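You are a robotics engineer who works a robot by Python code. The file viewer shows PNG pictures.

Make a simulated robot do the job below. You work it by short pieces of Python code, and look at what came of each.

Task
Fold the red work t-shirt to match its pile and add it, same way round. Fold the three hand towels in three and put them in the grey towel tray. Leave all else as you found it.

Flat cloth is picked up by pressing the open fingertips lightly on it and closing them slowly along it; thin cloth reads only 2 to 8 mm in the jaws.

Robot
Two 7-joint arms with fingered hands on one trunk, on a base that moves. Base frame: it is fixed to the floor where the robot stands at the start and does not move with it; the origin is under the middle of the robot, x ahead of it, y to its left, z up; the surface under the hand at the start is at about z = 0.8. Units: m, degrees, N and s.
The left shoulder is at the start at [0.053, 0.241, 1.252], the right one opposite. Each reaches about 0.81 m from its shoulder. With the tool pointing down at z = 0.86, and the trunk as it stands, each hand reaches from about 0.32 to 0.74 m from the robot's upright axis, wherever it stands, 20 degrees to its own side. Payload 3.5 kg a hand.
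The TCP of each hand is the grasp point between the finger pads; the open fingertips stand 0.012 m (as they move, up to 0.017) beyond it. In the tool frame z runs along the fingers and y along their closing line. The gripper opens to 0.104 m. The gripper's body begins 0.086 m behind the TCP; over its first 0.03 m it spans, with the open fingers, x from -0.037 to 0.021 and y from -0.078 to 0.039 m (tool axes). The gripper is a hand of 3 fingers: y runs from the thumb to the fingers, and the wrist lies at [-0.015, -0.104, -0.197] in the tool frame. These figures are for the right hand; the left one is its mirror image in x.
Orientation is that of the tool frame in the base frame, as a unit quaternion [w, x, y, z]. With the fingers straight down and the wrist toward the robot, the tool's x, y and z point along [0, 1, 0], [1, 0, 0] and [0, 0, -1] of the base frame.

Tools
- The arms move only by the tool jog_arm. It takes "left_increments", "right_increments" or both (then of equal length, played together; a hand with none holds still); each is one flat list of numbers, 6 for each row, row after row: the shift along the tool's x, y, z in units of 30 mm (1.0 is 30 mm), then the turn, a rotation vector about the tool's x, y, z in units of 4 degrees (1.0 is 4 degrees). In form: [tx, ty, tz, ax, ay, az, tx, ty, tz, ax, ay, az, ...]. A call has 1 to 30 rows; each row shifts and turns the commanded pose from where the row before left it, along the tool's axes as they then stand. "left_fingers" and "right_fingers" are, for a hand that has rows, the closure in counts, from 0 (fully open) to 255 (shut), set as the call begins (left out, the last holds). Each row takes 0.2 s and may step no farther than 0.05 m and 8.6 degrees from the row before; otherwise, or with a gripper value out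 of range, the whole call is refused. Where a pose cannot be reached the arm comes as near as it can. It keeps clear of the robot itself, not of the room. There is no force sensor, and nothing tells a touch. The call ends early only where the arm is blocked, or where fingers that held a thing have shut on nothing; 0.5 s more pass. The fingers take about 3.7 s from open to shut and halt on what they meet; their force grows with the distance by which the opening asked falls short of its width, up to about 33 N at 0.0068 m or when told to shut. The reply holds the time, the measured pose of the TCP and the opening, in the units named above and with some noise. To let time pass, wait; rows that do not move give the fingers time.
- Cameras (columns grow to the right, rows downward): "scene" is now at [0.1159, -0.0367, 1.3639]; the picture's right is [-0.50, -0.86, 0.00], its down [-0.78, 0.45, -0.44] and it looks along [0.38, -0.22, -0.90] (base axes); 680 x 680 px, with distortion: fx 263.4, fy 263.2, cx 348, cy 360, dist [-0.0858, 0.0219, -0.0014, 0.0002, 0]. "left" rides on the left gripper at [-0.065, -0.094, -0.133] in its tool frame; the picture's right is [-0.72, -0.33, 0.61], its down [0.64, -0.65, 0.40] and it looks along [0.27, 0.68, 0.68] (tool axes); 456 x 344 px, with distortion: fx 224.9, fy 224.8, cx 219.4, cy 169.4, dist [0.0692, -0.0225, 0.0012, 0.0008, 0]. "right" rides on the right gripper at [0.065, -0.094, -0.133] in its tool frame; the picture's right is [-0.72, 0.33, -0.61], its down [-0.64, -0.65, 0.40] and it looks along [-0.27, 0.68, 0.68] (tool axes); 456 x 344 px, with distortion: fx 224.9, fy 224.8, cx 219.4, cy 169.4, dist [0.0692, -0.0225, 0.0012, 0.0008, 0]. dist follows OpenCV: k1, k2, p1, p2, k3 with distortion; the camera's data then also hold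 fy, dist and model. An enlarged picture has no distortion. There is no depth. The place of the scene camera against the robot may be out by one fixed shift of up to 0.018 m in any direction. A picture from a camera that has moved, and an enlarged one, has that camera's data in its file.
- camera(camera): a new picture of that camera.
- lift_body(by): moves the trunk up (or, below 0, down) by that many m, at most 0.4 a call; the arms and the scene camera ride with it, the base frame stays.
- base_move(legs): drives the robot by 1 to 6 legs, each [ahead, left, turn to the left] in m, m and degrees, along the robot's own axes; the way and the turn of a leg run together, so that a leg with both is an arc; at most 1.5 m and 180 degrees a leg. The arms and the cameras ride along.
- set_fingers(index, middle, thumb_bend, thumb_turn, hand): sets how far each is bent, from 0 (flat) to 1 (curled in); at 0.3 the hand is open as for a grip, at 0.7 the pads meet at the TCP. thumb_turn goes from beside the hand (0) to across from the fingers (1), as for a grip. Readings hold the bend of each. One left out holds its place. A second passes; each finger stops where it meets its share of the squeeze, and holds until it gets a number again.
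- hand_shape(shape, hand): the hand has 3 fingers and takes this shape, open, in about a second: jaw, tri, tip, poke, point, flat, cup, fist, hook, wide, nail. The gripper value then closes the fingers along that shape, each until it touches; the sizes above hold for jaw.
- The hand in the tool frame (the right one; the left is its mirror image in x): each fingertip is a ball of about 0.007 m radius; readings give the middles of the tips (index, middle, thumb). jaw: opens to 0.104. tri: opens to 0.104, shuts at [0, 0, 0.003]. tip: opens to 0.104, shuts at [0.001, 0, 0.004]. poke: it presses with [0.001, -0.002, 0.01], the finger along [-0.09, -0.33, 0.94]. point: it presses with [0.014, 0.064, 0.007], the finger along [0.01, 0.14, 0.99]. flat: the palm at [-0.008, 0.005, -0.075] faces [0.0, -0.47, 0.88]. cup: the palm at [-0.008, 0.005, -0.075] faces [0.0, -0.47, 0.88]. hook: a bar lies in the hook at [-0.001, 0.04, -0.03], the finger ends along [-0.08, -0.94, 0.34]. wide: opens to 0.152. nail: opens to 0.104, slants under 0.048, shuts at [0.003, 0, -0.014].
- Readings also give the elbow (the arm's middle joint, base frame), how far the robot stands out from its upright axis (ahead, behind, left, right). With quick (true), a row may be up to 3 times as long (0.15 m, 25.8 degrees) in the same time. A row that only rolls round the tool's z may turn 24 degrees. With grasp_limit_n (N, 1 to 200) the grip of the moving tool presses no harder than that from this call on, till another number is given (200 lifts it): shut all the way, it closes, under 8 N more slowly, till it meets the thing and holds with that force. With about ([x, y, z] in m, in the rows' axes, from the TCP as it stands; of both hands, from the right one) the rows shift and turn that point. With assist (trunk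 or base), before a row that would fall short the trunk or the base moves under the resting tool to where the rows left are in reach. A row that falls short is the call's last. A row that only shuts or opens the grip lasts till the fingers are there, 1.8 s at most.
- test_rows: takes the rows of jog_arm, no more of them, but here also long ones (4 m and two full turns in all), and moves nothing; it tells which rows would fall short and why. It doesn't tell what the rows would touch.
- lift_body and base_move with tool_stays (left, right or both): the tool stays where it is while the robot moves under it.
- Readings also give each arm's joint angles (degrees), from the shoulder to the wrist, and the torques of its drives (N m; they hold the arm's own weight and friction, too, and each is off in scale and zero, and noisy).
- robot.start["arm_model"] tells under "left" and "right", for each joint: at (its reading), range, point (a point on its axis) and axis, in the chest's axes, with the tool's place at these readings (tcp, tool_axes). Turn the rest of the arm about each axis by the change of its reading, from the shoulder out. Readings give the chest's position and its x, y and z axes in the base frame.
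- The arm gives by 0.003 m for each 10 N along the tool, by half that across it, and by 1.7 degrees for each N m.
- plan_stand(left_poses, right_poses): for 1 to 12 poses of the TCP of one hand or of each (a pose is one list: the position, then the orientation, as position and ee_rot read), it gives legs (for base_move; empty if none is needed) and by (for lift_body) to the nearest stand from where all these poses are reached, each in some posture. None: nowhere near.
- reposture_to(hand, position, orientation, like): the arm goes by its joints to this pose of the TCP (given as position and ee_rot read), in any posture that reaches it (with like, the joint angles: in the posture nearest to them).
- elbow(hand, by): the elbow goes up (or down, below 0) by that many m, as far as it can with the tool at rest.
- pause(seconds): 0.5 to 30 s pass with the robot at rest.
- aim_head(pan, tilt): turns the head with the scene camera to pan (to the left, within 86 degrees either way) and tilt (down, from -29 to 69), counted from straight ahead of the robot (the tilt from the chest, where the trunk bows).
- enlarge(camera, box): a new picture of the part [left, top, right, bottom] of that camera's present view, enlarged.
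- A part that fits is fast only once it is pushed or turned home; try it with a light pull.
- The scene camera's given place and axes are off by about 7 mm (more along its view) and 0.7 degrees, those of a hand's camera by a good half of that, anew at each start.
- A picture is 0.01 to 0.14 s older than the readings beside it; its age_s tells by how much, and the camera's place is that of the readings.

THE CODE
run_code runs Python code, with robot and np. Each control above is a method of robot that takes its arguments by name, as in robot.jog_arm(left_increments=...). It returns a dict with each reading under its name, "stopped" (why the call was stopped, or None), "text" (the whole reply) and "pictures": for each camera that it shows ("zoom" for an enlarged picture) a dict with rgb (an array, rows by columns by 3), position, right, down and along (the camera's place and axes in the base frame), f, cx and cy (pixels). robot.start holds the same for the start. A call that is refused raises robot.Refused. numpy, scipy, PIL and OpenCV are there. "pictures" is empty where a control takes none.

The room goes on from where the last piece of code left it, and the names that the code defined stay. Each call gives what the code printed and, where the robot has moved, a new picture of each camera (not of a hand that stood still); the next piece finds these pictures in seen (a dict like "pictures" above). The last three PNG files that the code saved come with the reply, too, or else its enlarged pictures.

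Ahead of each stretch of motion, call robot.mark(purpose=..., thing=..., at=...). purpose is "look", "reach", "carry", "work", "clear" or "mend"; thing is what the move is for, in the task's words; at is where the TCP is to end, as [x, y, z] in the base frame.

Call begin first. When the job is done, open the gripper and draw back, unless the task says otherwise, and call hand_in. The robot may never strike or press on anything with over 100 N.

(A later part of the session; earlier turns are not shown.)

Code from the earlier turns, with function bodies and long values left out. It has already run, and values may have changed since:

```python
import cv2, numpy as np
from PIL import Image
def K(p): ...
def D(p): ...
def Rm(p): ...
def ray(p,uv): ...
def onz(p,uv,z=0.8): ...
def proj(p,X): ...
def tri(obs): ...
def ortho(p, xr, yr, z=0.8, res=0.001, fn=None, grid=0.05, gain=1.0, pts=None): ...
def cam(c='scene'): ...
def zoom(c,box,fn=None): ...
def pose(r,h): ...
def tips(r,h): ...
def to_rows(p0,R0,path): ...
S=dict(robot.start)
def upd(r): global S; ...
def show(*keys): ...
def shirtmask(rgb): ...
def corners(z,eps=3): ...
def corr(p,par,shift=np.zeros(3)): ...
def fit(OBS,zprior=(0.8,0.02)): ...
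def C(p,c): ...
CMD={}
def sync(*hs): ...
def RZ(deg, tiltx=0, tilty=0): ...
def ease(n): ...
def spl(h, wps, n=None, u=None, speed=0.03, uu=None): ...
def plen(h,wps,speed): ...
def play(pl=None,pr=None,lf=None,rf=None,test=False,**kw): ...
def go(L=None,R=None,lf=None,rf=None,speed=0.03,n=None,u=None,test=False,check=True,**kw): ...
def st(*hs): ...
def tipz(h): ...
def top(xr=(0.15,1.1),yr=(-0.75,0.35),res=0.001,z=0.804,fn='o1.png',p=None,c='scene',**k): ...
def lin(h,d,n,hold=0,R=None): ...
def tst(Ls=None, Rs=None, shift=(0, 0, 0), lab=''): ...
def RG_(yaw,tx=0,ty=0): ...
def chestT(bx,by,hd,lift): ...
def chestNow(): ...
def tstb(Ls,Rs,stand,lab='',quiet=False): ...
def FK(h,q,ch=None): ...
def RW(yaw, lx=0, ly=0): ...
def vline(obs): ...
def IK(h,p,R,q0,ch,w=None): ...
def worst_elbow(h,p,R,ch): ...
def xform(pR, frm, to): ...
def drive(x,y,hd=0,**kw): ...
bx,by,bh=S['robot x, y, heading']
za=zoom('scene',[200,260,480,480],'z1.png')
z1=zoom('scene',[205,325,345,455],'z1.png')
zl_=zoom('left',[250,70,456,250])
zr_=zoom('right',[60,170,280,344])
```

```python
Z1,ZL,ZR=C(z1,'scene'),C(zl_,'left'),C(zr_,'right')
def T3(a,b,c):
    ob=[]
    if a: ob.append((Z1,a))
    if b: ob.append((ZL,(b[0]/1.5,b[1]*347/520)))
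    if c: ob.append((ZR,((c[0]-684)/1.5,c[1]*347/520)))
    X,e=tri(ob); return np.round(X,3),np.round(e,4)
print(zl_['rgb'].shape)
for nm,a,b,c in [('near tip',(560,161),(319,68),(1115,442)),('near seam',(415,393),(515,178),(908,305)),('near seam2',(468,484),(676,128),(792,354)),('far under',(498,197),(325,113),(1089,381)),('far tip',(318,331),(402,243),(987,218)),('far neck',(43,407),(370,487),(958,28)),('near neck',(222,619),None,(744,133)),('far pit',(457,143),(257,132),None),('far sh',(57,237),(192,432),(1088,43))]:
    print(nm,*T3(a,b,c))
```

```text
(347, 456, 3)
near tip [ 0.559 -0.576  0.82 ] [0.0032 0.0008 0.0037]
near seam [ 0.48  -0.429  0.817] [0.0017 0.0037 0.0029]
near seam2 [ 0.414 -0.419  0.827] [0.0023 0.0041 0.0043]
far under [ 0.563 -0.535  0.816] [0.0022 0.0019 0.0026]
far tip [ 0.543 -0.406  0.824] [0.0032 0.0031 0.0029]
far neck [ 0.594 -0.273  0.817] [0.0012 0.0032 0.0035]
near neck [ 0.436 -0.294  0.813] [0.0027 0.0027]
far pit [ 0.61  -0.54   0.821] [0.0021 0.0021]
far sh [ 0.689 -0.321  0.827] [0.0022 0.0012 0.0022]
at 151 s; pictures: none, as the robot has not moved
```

```python
robot.mark(purpose='mend',thing='red work t-shirt, take both sleeves to lay them straight',at=[0.519,-0.551,0.85])
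Lw=[([0.59,-0.36,0.95],RW(-63)),([0.578,-0.397,0.855],RW(-63))]
Rw=[([0.50,-0.53,0.96],RW(27)),([0.519,-0.551,0.855],RW(27))]
r=go(L=Lw,R=Rw,lf=135,rf=135,n=13)
st()
pl=cam('left'); pr=cam('right')
ims=[top(p=p_,c=c_,xr=(0.38,0.72),yr=(-0.66,-0.26),res=0.0007,z=0.817,fn=None,pts=list(tips(S,'left'))+list(tips(S,'right'))) for p_,c_ in ((pl,'left'),(pr,'right'))]
Image.fromarray(np.hstack(ims)).save('o1.png')
```

```text
TEST: every row is in reach
["left joints allow a turn about the tool's z of: [10.0, -150.0]", "right joints allow a turn about the tool's z of: [0.0, -20.0]"]
left pos [ 0.5783 -0.3968  0.8556] err mm [0.3 0.2 0.6] rot err [ 0.1 -0.2  0. ] w 0.0473 bend [0.51, 0.51, 0.53, 1.0]
   tips [[0.5877, -0.4278, 0.8524], [0.6028, -0.4194, 0.8531], [0.5633, -0.3669, 0.8515]]
   q [62.7, 46.3, -82.3, 92.1, 49.1, -39.3, 28.4] tau [8.71, 1.04, 5.53, 1.96, 0.14, 0.36, 0.06]
right pos [ 0.5195 -0.5506  0.8551] err mm [0.5 0.4 0.1] rot err [ 0.  -0.2 -0.2] w 0.0464 bend [0.51, 0.51, 0.53, 1.0]
   tips [[0.5445, -0.5313, 0.852], [0.5531, -0.5456, 0.8516], [0.4909, -0.5646, 0.8508]]
   q [67.9, 6.0, -80.1, 51.4, 78.6, -41.6, -23.0] tau [12.22, -0.77, 5.14, 2.81, 0.19, 0.45, 0.02]
at 155 s; pictures: scene, right, left, o1.png
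```

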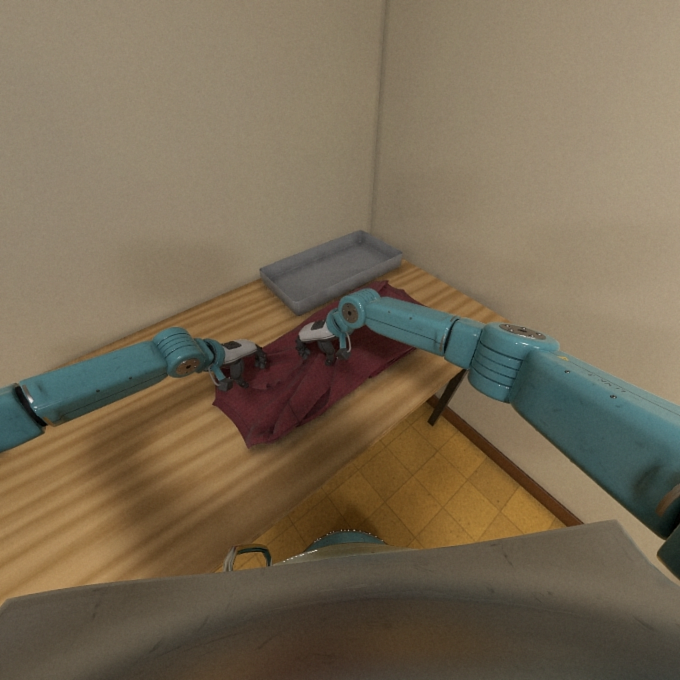

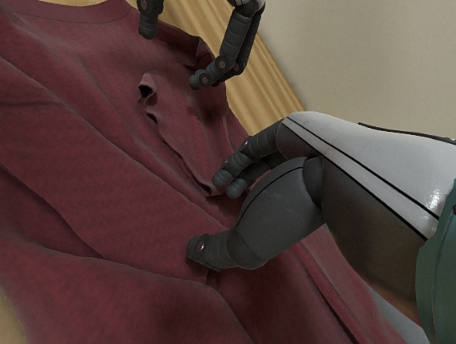

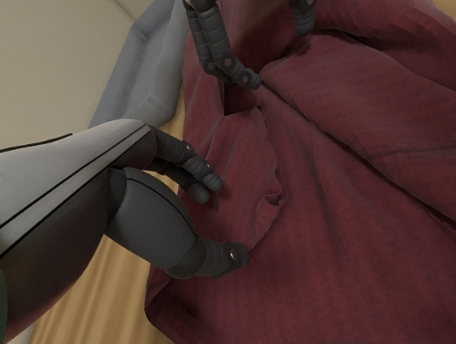

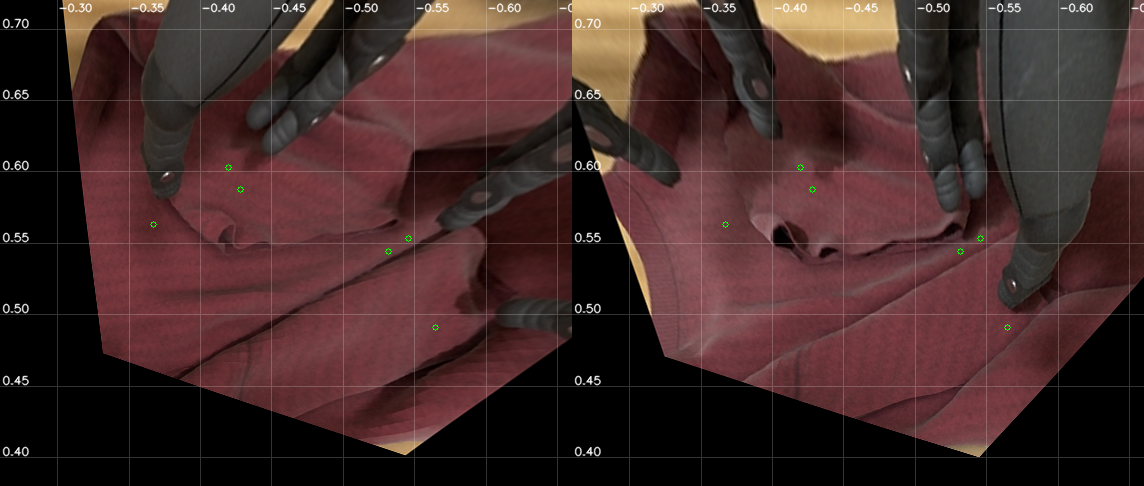

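```python
r=go(L=[([0.579,-0.400,0.8182],RW(-63))],R=[([0.511,-0.553,0.8185],RW(27))],n=5)
st()
r=play(lin('left',[0,0,0],9,0),lin('right',[0,0,0],9,0),lf=255,rf=255)
st()
r=go(L=[([0.588,-0.402,0.875],RW(-63))],R=[([0.495,-0.54,0.88],RW(30))],n=5)
st()
z1=zoom('scene',[205,305,365,455],'z1.png')
```

```text
TEST: every row is in reach
["left joints allow a turn about the tool's z of: [10.0, -140.0]", "right joints allow a turn about the tool's z of: [0.0, 0.0]"]
left pos [ 0.5793 -0.3991  0.8183] err mm [0.3 0.9 0.1] rot err [ 0.2 -0.2  0. ] w 0.0473 bend [0.51, 0.51, 0.53, 1.0]
   tips [[0.5887, -0.4301, 0.815], [0.6038, -0.4217, 0.8157], [0.5643, -0.3692, 0.8143]]
   q [60.4, 43.1, -84.5, 85.6, 47.3, -34.2, 28.3] tau [8.31, 1.27, 5.41, 2.07, 0.01, 0.53, 0.16]
right pos [ 0.5112 -0.552   0.819 ] err mm [0.2 1.  0.5] rot err [-0.1 -0.2 -0.2] w 0.0464 bend [0.51, 0.51, 0.53, 1.0]
   tips [[0.5362, -0.5327, 0.816], [0.5448, -0.547, 0.8155], [0.4826, -0.5677, 0.8154]]
   q [64.0, 4.6, -79.3, 46.6, 79.6, -38.6, -28.6] tau [11.55, -1.15, 3.91, 2.52, 0.13, 0.39, 0.04]
["left joints allow a turn about the tool's z of: [10.0, -140.0]", "right joints allow a turn about the tool's z of: [0.0, 0.0]"]
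left pos [ 0.5791 -0.3993  0.8189] err mm [0.1 0.7 0.7] rot err [ 0.1 -0.2  0. ] w 0.0 bend [0.71, 0.72, 0.7, 1.0]
   tips [[0.5734, -0.4033, 0.8146], [0.5886, -0.3911, 0.8169], [0.5809, -0.3984, 0.8171]]
   q [60.4, 43.1, -84.5, 85.7, 47.3, -34.2, 28.3] tau [8.51, 1.71, 5.04, 2.07, 0.05, 0.41, 0.09]
right pos [ 0.511  -0.5525  0.8191] err mm [0.  0.5 0.6] rot err [ 0.  -0.2 -0.2] w 0.0 bend [0.7, 0.71, 0.69, 1.0]
   tips [[0.5101, -0.5461, 0.8151], [0.5192, -0.5609, 0.8147], [0.5018, -0.5571, 0.8146]]
   q [64.0, 4.6, -79.3, 46.6, 79.6, -38.6, -28.6] tau [11.08, -1.24, 3.87, 2.55, 0.17, 0.37, 0.0]
TEST: every row is in reach
["left joints allow a turn about the tool's z of: [90.0, -150.0]", "right joints allow a turn about the tool's z of: [120.0, -30.0]"]
left pos [ 0.5888 -0.4012  0.8755] err mm [0.8 0.8 0.5] rot err [ 0.1 -0.2  0. ] w 0.0 bend [0.69, 0.72, 0.7, 1.0]
   tips [[0.5879, -0.4082, 0.871], [0.5988, -0.3968, 0.8734], [0.5897, -0.401, 0.874]]
   q [65.8, 46.3, -82.7, 91.5, 53.1, -40.5, 26.1] tau [8.99, 1.75, 5.5, 2.11, 0.09, 0.41, 0.1]
right pos [ 0.4948 -0.5398  0.88  ] err mm [-0.2  0.2  0. ] rot err [ 0.3 -0.1  0.2] w 0.0 bend [0.7, 0.71, 0.69, 1.0]
   tips [[0.4936, -0.5335, 0.876], [0.5033, -0.5478, 0.8756], [0.4858, -0.5448, 0.8756]]
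   q [69.6, 12.6, -82.4, 65.8, 75.6, -43.9, -14.9] tau [12.14, -1.33, 6.22, 2.22, 0.24, 0.49, -0.07]
at 162 s; pictures: scene, right, left, z1.png
```

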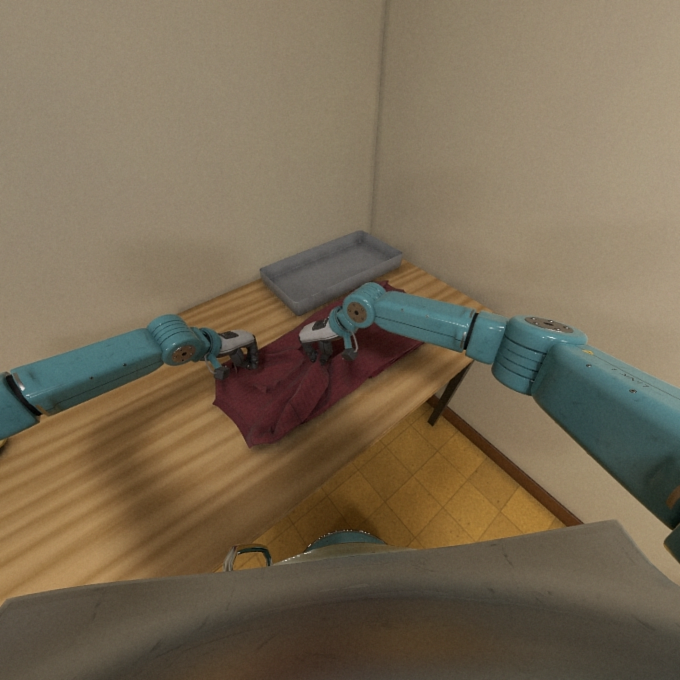

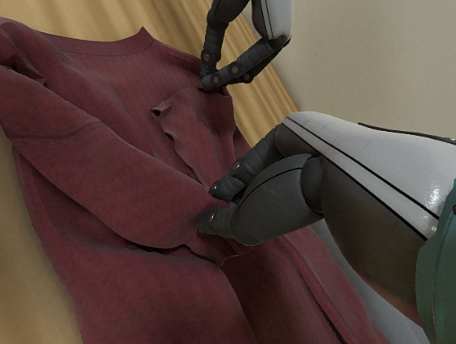

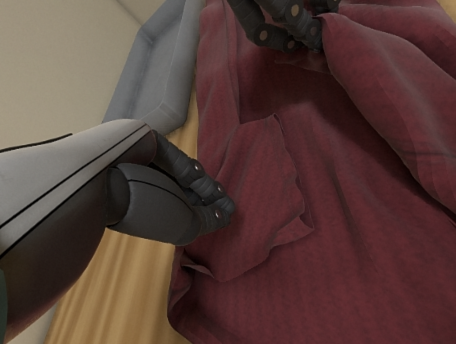

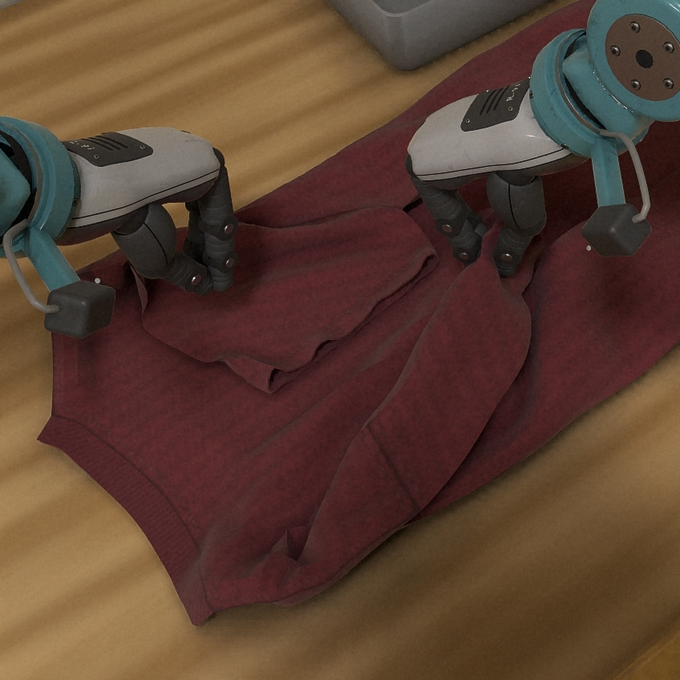

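```python
robot.mark(purpose='mend',thing='red work t-shirt, draw the near sleeve out straight',at=[0.285,-0.46,0.93])
Rw=[([0.41,-0.49,0.97],RW(35,0,8)),([0.285,-0.46,0.935],RW(30,0,15))]
Lw=[([0.57,-0.412,0.872],RW(-63)),([0.553,-0.425,0.86],RW(-63))]
r=go(L=Lw,R=Rw,lf=135,n=12)
z1=zoom('scene',[205,305,385,485],'z1.png')
pl=cam('left')
ims=[top(p=p_,c=c_,xr=(0.25,0.75),yr=(-0.66,-0.24),res=0.0008,z=0.812,fn=None,pts=list(tips(S,'left'))) for p_,c_ in ((pl,'left'),(z1,'scene'))]
Image.fromarray(np.hstack(ims)).save('o1.png')
```

```text
TEST: every row is in reach
["left joints allow a turn about the tool's z of: [20.0, -150.0]", "right joints allow a turn about the tool's z of: [140.0, -190.0]"]
at 166 s; pictures: scene, right, left, z1.png, o1.png
```

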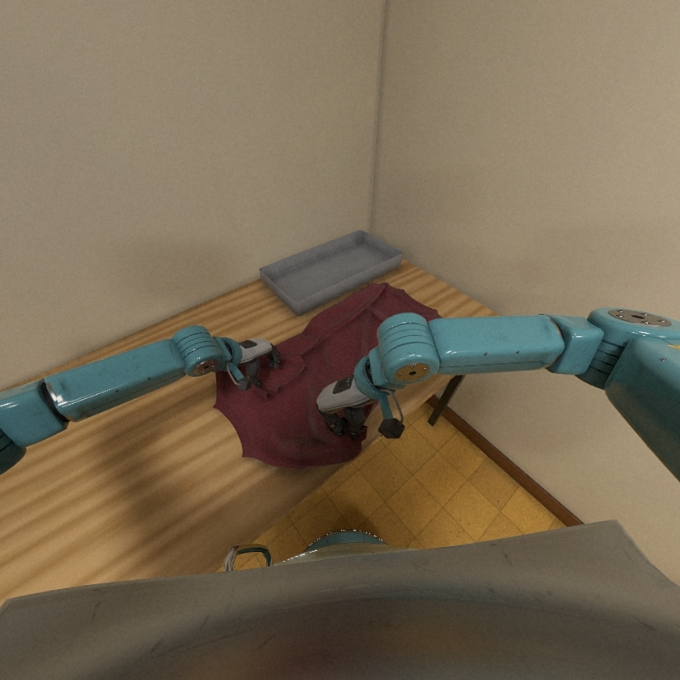

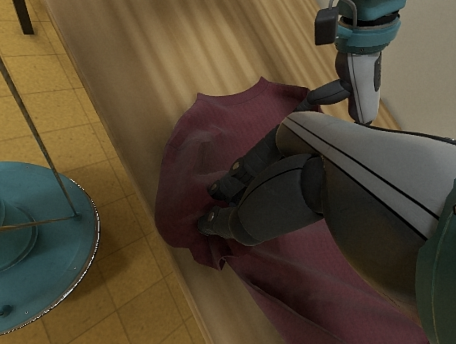

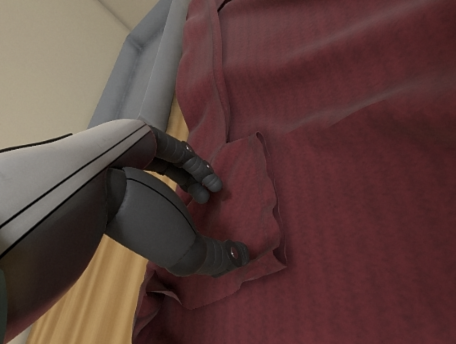

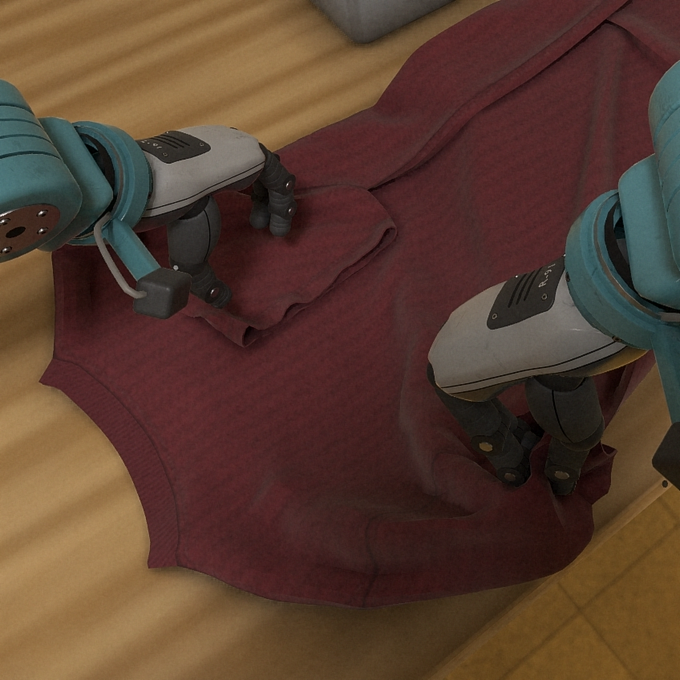

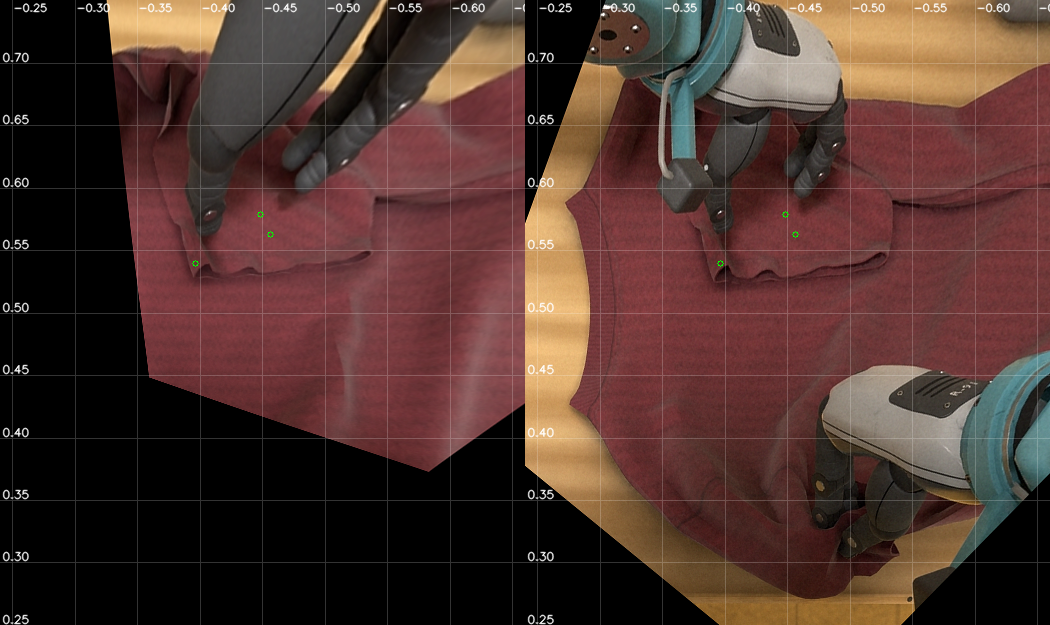

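```python
robot.mark(purpose='mend',thing='red work t-shirt, far sleeve',at=[0.557,-0.428,0.815])
r=go(L=[([0.557,-0.428,0.8148],RW(-66))],n=5)
st('left')
r=play(lin('left',[0,0,0],9,0),None,lf=255)
st('left')
r=go(L=[([0.575,-0.432,0.88],RW(-60))],n=5)
st('left')
z1=zoom('scene',[205,285,425,485],'z1.png')
```

```text
TEST: every row is in reach
["left joints allow a turn about the tool's z of: [10.0, -140.0]"]
left pos [ 0.5576 -0.4277  0.8165] err mm [0.6 0.3 1.7] rot err [ 0.1 -0.2 -0.2] w 0.049 bend [0.51, 0.51, 0.53, 1.0]
   tips [[0.5647, -0.4584, 0.8131], [0.5816, -0.4526, 0.8131], [0.5442, -0.3977, 0.8123]]
   q [60.8, 39.0, -85.2, 85.0, 45.9, -35.4, 28.9] tau [8.29, 0.81, 4.39, 2.32, 0.12, 0.31, 0.1]
["left joints allow a turn about the tool's z of: [10.0, -140.0]"]
left pos [ 0.5574 -0.4283  0.8169] err mm [ 0.4 -0.3  2.1] rot err [ 0.  -0.2 -0.2] w 0.0 bend [0.69, 0.71, 0.7, 1.0]
   tips [[0.5529, -0.4362, 0.8119], [0.5699, -0.4272, 0.8132], [0.5537, -0.4179, 0.8121]]
   q [60.7, 39.0, -85.1, 85.2, 45.6, -35.4, 29.1] tau [7.84, 1.43, 4.13, 1.52, 0.04, 0.15, 0.03]
TEST: every row is in reach
["left joints allow a turn about the tool's z of: [90.0, -140.0]"]
left pos [ 0.5759 -0.4312  0.8807] err mm [0.9 0.8 0.7] rot err [ 0.  -0.2  0.2] w 0.0 bend [0.69, 0.71, 0.7, 1.0]
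   tips [[0.5726, -0.438, 0.8751], [0.5883, -0.4288, 0.877], [0.5712, -0.4212, 0.8759]]
   q [66.1, 41.6, -82.1, 91.5, 47.1, -44.9, 34.5] tau [9.21, 0.64, 5.41, 1.84, 0.05, 0.5, 0.15]
at 173 s; pictures: scene, left, z1.png
```

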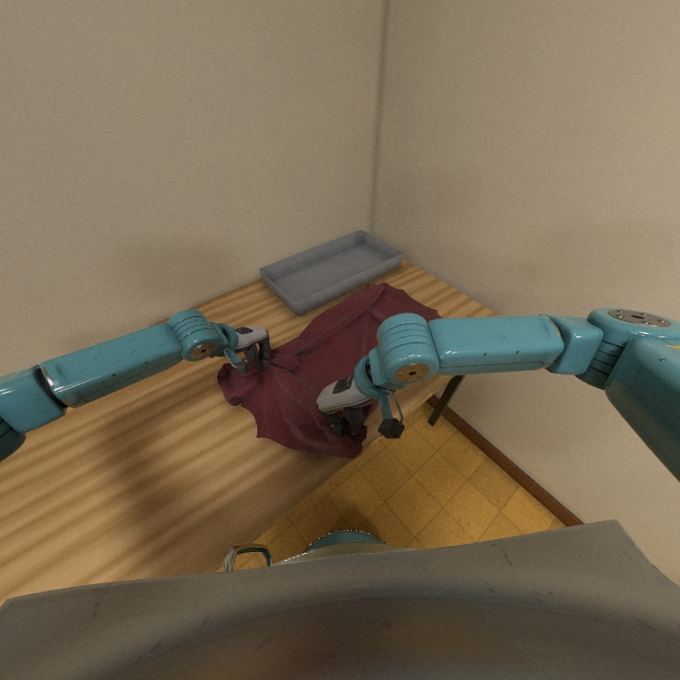

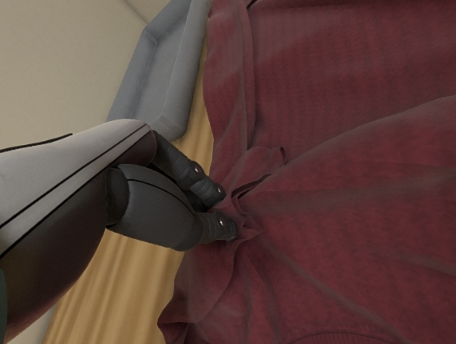

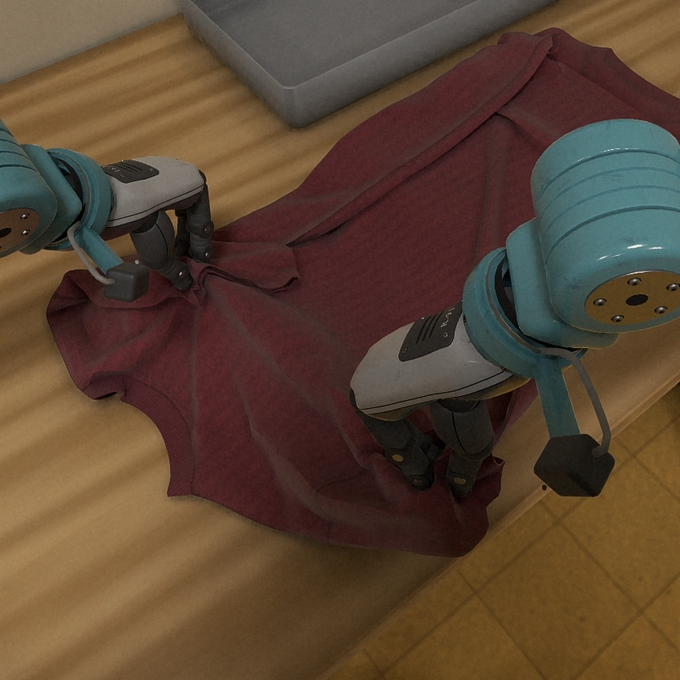

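```python
r=go(L=[([0.565,-0.428,0.824],RW(-66))],n=4)
r=go(L=[([0.565,-0.428,0.824],RW(-66)),([0.565,-0.428,0.85],RW(-66))],n=9,u=[0,0.65,1],lf=135)
z1=zoom('scene',[205,305,345,445],'z1.png')
pl=cam('left'); zl_=zoom('left',[170,110,350,320],'z2.png')
ims=[top(p=p_,c=c_,xr=(0.4,0.75),yr=(-0.62,-0.24),res=0.0007,z=0.818,fn=None,pts=list(tips(S,'left'))) for p_,c_ in ((pl,'left'),(z1,'scene'))]
Image.fromarray(np.hstack(ims)).save('o1.png')
```

```text
TEST: every row is in reach
["left joints allow a turn about the tool's z of: [10.0, -140.0]"]
TEST: every row is in reach
["left joints allow a turn about the tool's z of: [10.0, -140.0]"]
at 178 s; pictures: scene, left, z1.png, z2.png, o1.png
```

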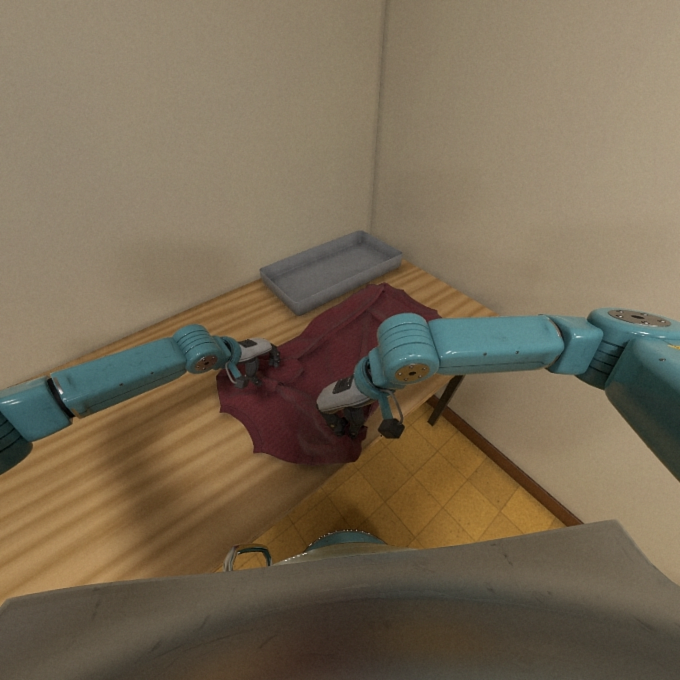

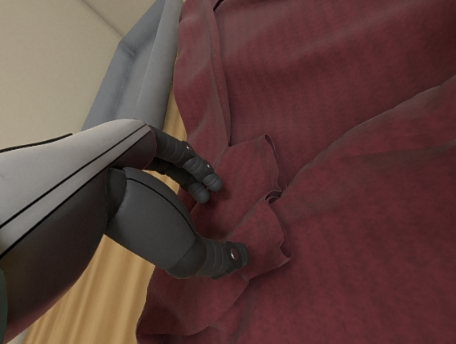

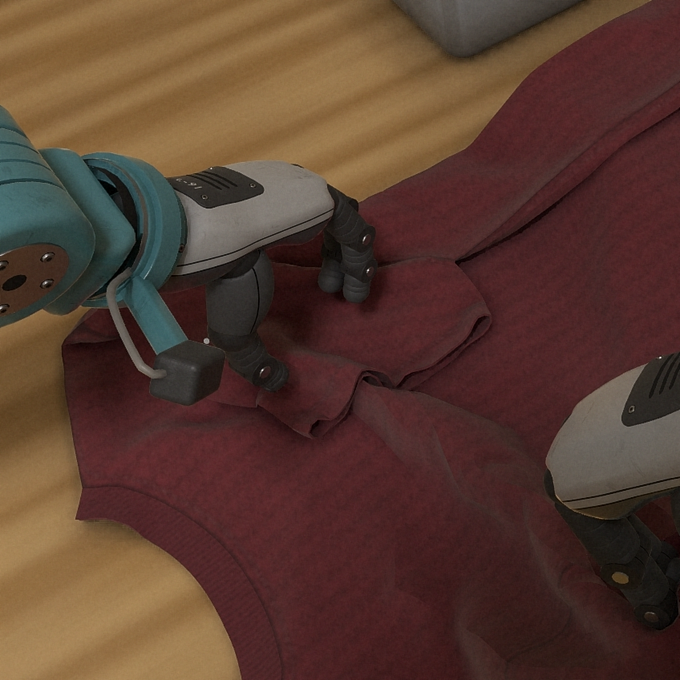

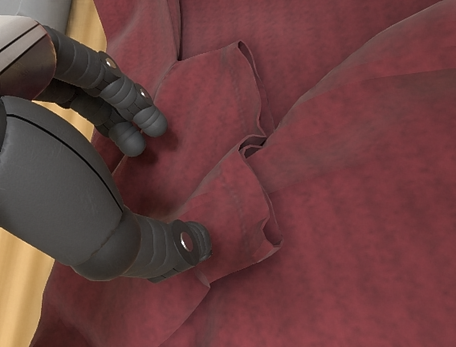

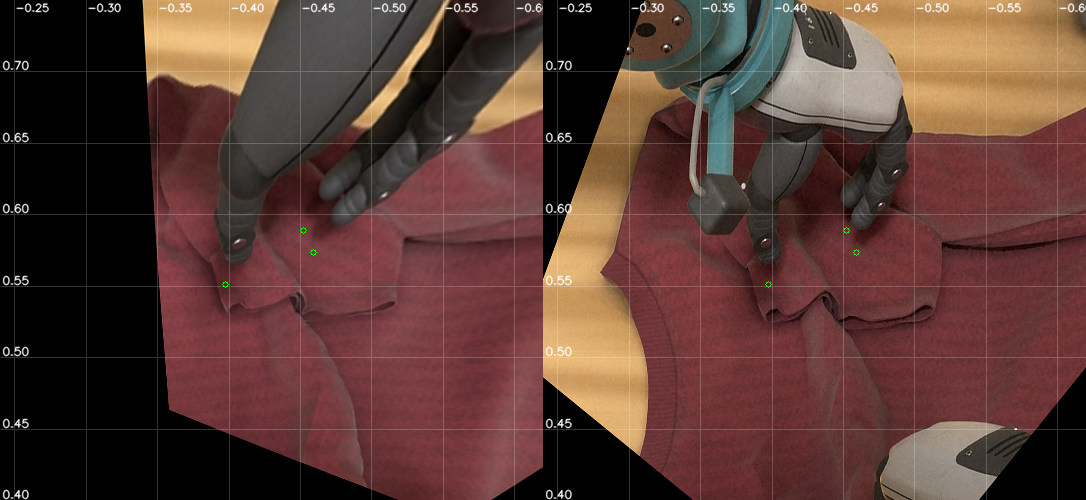

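```python
A,B=C(z1,'scene'),C(zl_,'left')
for nm,a,b in [('tip',(313,437),(281,245)),('tip2',(318,420),(263,226)),('hump',(364,372),(240,149)),('under',(491,315),(240,41)),('edge',(259,405),(211,284)),('dip',(396,388),(265,137)),('pit',(456,260),(181,60))]:
    X,e=tri([(A,a),(B,b)]); print(nm,np.round(X,3),np.round(e[0],4))
```

```text
tip [ 0.533 -0.399  0.81 ] 0.0022
tip2 [ 0.536 -0.406  0.818] 0.0028
hump [ 0.532 -0.436  0.839] 0.0021
under [ 0.536 -0.515  0.817] 0.0016
edge [ 0.573 -0.386  0.805] 0.002
dip [ 0.529 -0.448  0.817] 0.0029
pit [ 0.579 -0.52   0.82 ] 0.0001
at 178 s; pictures: none, as the robot has not moved
```

```python
robot.mark(purpose='mend',thing='red work t-shirt, far sleeve tip',at=[0.554,-0.404,0.817])
r=go(L=[([0.556,-0.408,0.845],RW(-15)),([0.554,-0.404,0.8165],RG_(-5,2.5))],n=10,u=[0,0.7,1])
st('left'); print(tipz('left'))
Image.fromarray(cam('left')['rgb']).save('z2.png')
r=play(lin('left',[0.024,-0.002,0.0003],9,0),None,lf=255)
st('left')
r=go(L=[([0.585,-0.406,0.86],RG_(-8))],n=4)
st('left')
z1=zoom('scene',[205,305,345,445],'z1.png')
```

```text
TEST: every row is in reach
Traceback (most recent call last):
  File "code71", line 2, in <module>
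    r=go(L=[([0.556,-0.408,0.845],RW(-15)),([0.554,-0.404,0.8165],RG_(-5,2.5))],n=10,u=[0,0.7,1])
  File "code12", line 59, in go
    return play(pl,pr,lf,rf,**kw)
  File "code12", line 45, in play
    r=upd(robot.jog_arm(**args)); LOG.append(dict(S))
          ~~~~~~~~~~~~~^^^^^^^^
Refused: row 4 steps farther than a row can; nothing moved
at 178 s; pictures: scene
```

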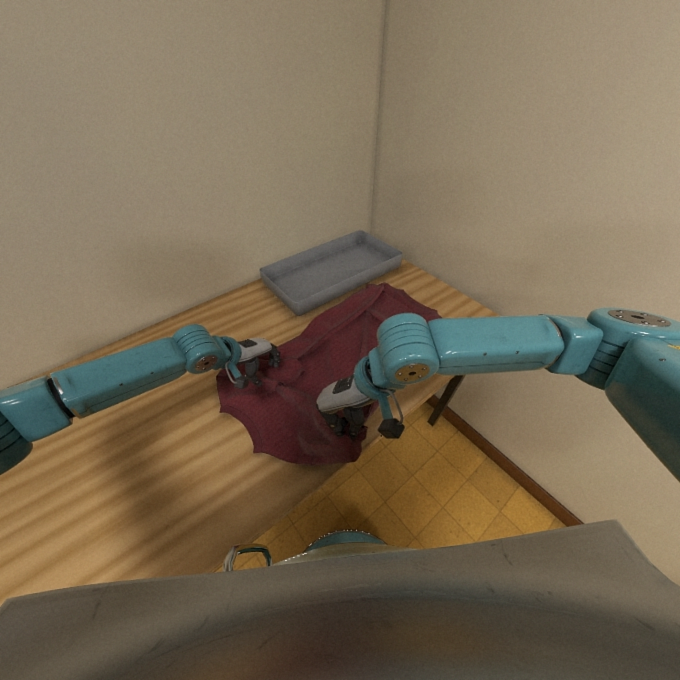

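```python
def fits(h,pp):
    a=np.array(to_rows(*CMD[h],pp)).reshape(-1,6)
    return np.linalg.norm(a[:,:3],axis=1).max()*0.03<0.048 and np.linalg.norm(a[:,3:],axis=1).max()*4<8.3
def go(L=None,R=None,lf=None,rf=None,speed=0.03,n=None,u=None,test=False,check=True,**kw):
    if n is None: n=max(plen(h,w,speed) for h,w in (('left',L),('right',R)) if w is not None)
    while True:
        pl=spl('left',L,n,u) if L is not None else None
        pr=spl('right',R,n,u) if R is not None else None
        if (pl is None or fits('left',pl)) and (pr is None or fits('right',pr)): break
        n+=1
    if test: return play(pl,pr,test=True)
    if check and not play(pl,pr,test=True): raise RuntimeError('out of reach')
    return play(pl,pr,lf,rf,**kw)
r=go(L=[([0.556,-0.406,0.85],RW(-12)),([0.554,-0.404,0.8165],RG_(-5,2.5))],n=12,u=[0,0.72,1])
st('left'); print(tipz('left'))
Image.fromarray(cam('left')['rgb']).save('z2.png')
r=play(lin('left',[0.024,-0.002,0.0003],9,0),None,lf=255)
st('left')
r=go(L=[([0.585,-0.406,0.86],RG_(-8))],n=4)
st('left')
z1=zoom('scene',[205,305,345,445],'z1.png')
```

```text
TEST: every row is in reach
["left joints allow a turn about the tool's z of: [70.0, -90.0]"]
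left pos [ 0.5542 -0.4036  0.8174] err mm [0.2 0.4 0.9] rot err [ 0.  -0.3  0.2] w 0.0493 bend [0.51, 0.51, 0.51, 1.0]
   tips [[0.5855, -0.4121, 0.8126], [0.587, -0.3953, 0.8131], [0.5212, -0.4012, 0.8146]]
   q [50.8, 28.7, -73.2, 90.1, 15.5, -82.3, 91.1] tau [7.64, 0.21, 4.23, 3.08, -0.29, 0.08, 0.1]
[0.8056 0.8061 0.8076]
["left joints allow a turn about the tool's z of: [70.0, -80.0]"]
left pos [ 0.5781 -0.4055  0.8182] err mm [0.1 0.5 1.4] rot err [ 0.  -0.3  0.2] w 0.0 bend [0.7, 0.71, 0.7, 1.0]
   tips [[0.5808, -0.4125, 0.8143], [0.5829, -0.3946, 0.8125], [0.5659, -0.4043, 0.8143]]
   q [52.1, 28.3, -72.0, 85.4, 17.0, -79.1, 88.2] tau [8.36, 0.67, 4.27, 3.11, -0.33, 0.02, 0.12]
TEST: every row is in reach
["left joints allow a turn about the tool's z of: [140.0, -90.0]"]
left pos [ 0.5855 -0.4053  0.8603] err mm [0.5 0.7 0.3] rot err [ 0.1 -0.1 -0.3] w 0.0 bend [0.7, 0.71, 0.69, 1.0]
   tips [[0.5887, -0.4118, 0.856], [0.5893, -0.3942, 0.8561], [0.5748, -0.4038, 0.8562]]
   q [54.5, 31.1, -70.5, 92.1, 17.5, -82.9, 85.3] tau [9.11, -0.2, 4.69, 2.61, -0.41, 0.11, 0.11]
at 185 s; pictures: scene, left, z2.png, z1.png
```

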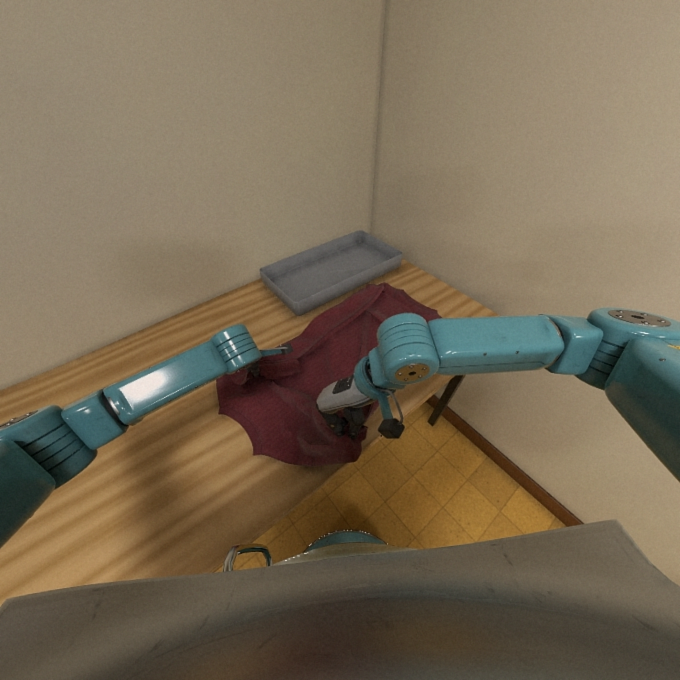

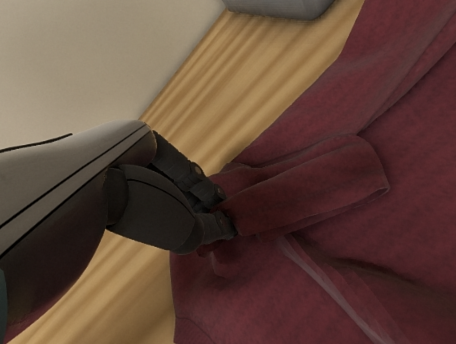

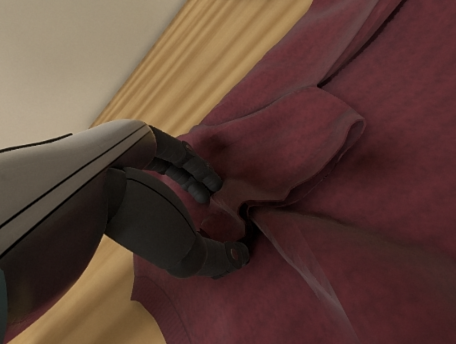

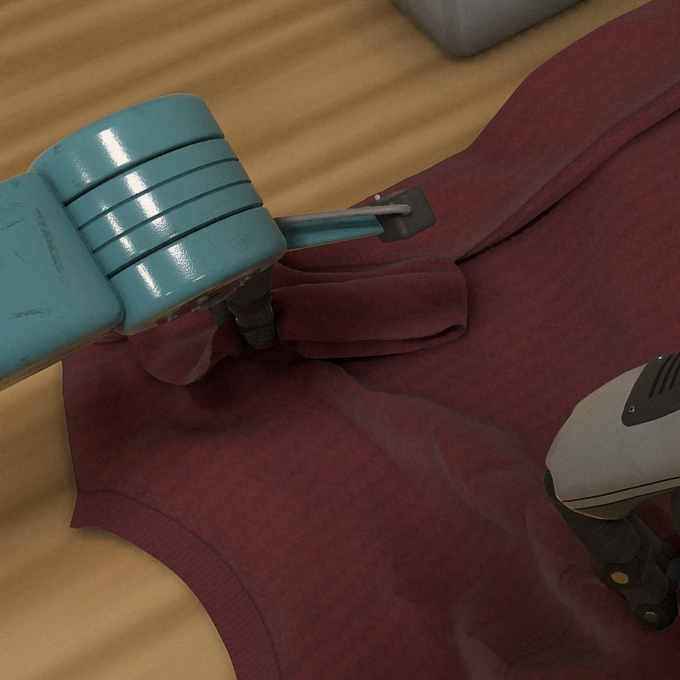

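```python
robot.mark(purpose='mend',thing='red work t-shirt, draw the far sleeve out straight',at=[0.745,-0.43,0.99])
r=go(L=[([0.66,-0.42,0.95],RW(-12,0,-6)),([0.745,-0.43,0.99],RW(-15,0,-15))],n=10)
z1=zoom('scene',[190,260,460,490],'z1.png')
top(p=z1,xr=(0.25,0.8),yr=(-1.05,-0.2),res=0.0008,z=0.812)
```

```text
TEST: every row is in reach
["left joints allow a turn about the tool's z of: [80.0, -60.0]"]
at 187 s; pictures: scene, left, z1.png, o1.png
```

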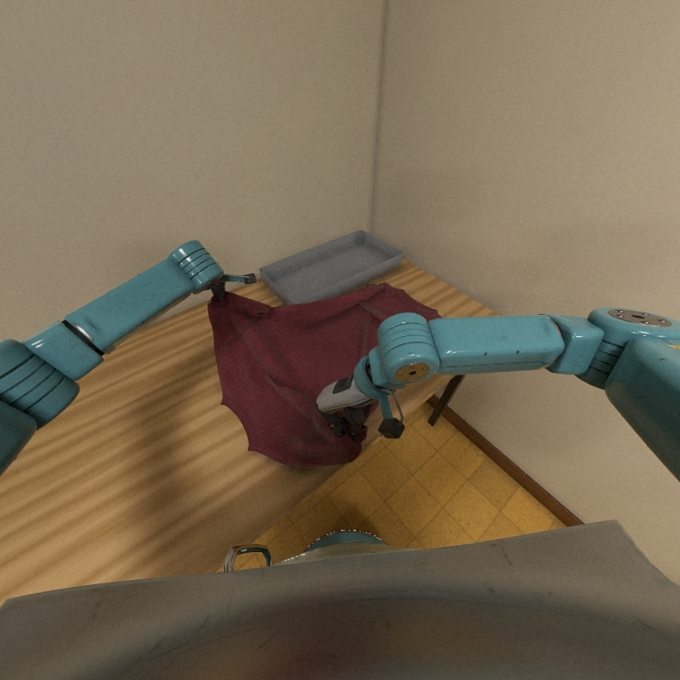

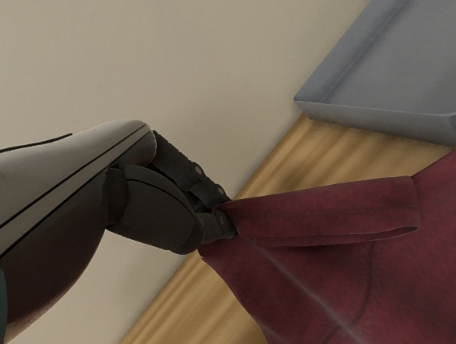

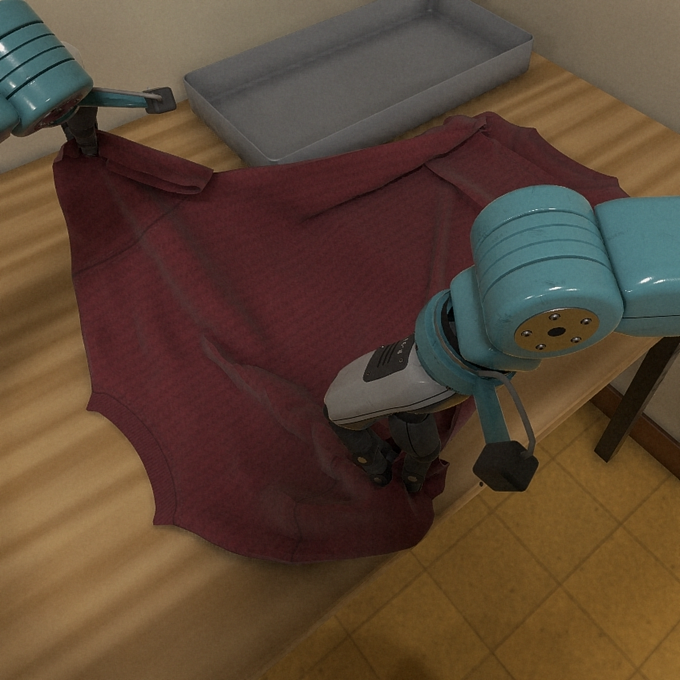

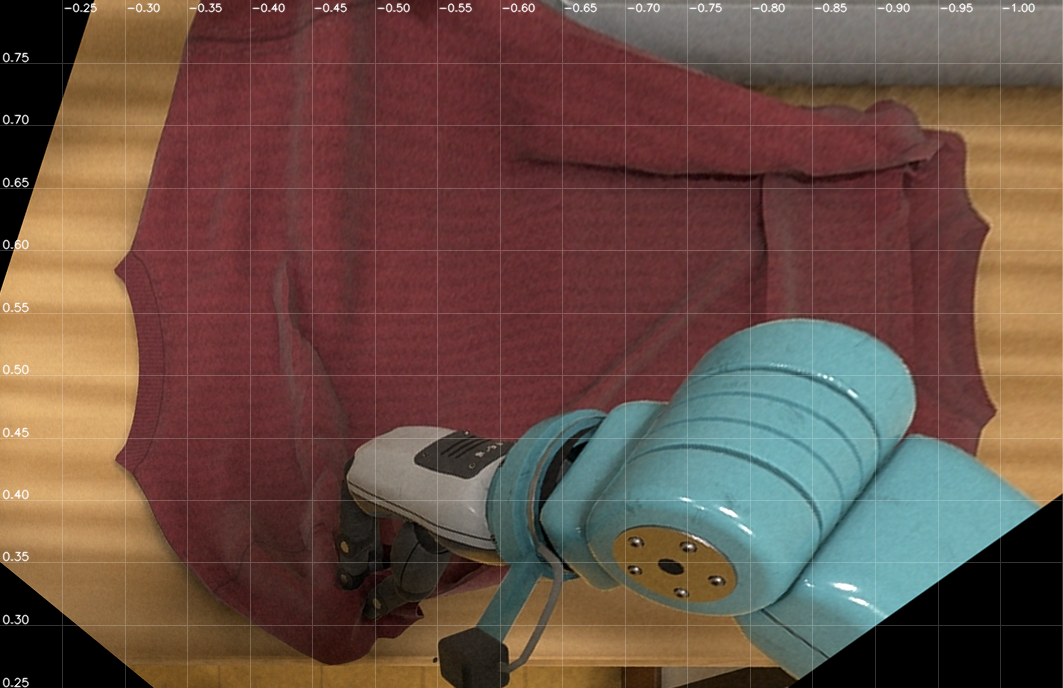

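```python
robot.mark(purpose='mend',thing='red work t-shirt, refold the far side',at=[0.46,-0.465,0.835])
r=go(L=[([0.62,-0.45,0.965],RW(-25,0,0)),([0.53,-0.46,0.91],RW(-38,0,8)),([0.462,-0.465,0.835],RW(-45,0,10))],n=16)
z1=zoom('scene',[190,260,460,490],'z1.png')
top(p=z1,xr=(0.25,0.8),yr=(-1.05,-0.2),res=0.0008,z=0.812)
```

```text
TEST: every row is in reach
["left joints allow a turn about the tool's z of: [120.0, -120.0]"]
at 191 s; pictures: scene, left, z1.png, o1.png
```

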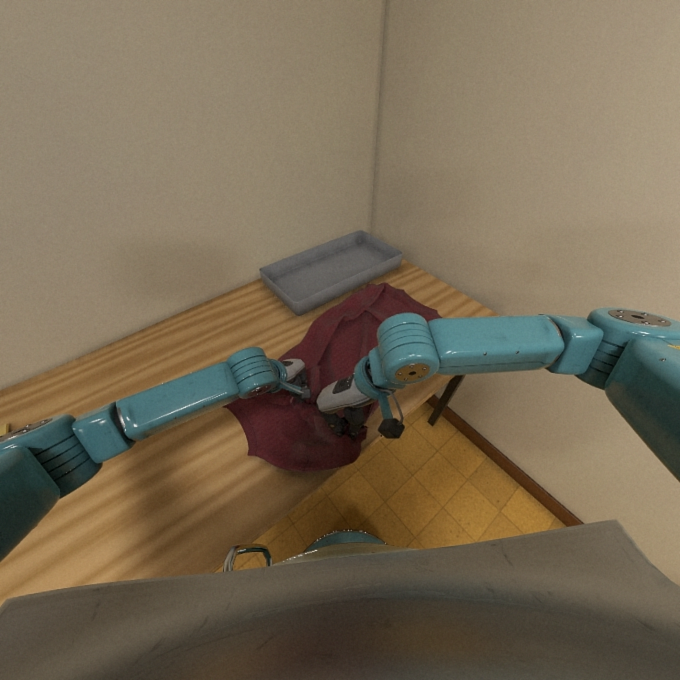

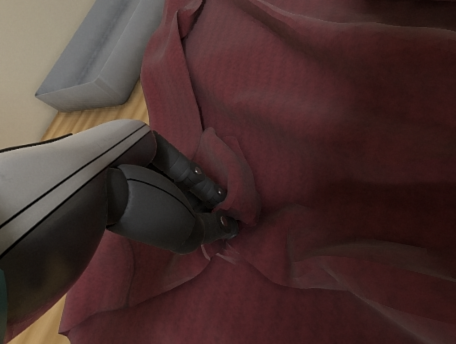

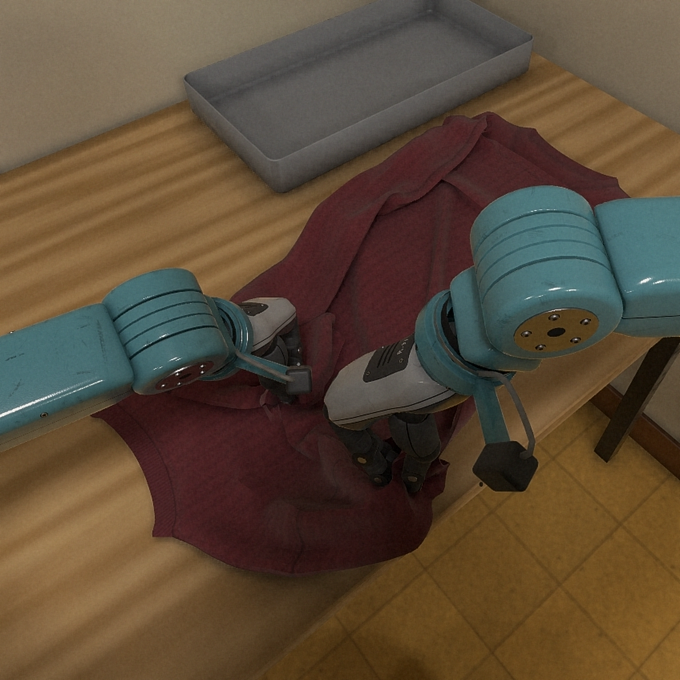

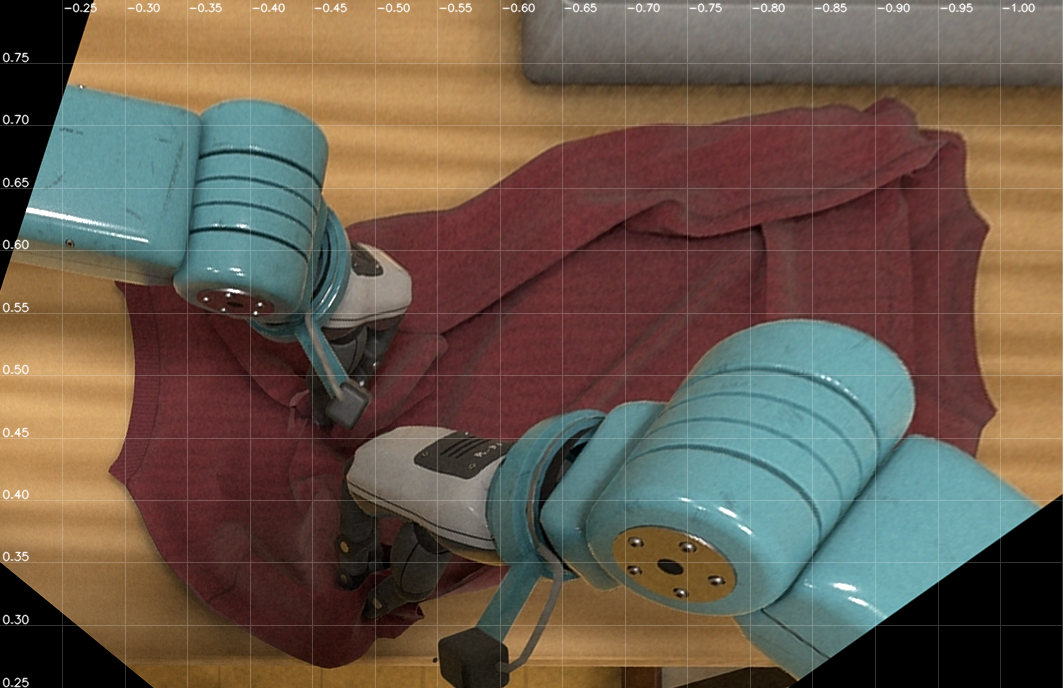

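```python
robot.mark(purpose='mend',thing='red work t-shirt, let go of far sleeve',at=[0.42,-0.46,0.83])
r=go(L=[([0.458,-0.465,0.826],RW(-40,0,8)),([0.447,-0.463,0.825],RW(-35,0,6))],n=6,lf=170)
r=go(L=[([0.41,-0.452,0.825],RW(-35,0,10)),([0.405,-0.43,0.86],RW(-45,0,10)),([0.52,-0.22,0.98],RW(-70))],n=16,u=[0,0.22,0.4,1])
z1=zoom('scene',[190,260,460,490],'z1.png')
top(p=z1,xr=(0.25,0.8),yr=(-1.05,-0.2),res=0.0008,z=0.812)
```

```text
TEST: every row is in reach
["left joints allow a turn about the tool's z of: [60.0, -20.0]"]
TEST: every row is in reach
["left joints allow a turn about the tool's z of: [190.0, -140.0]"]
at 197 s; pictures: scene, left, z1.png, o1.png
```

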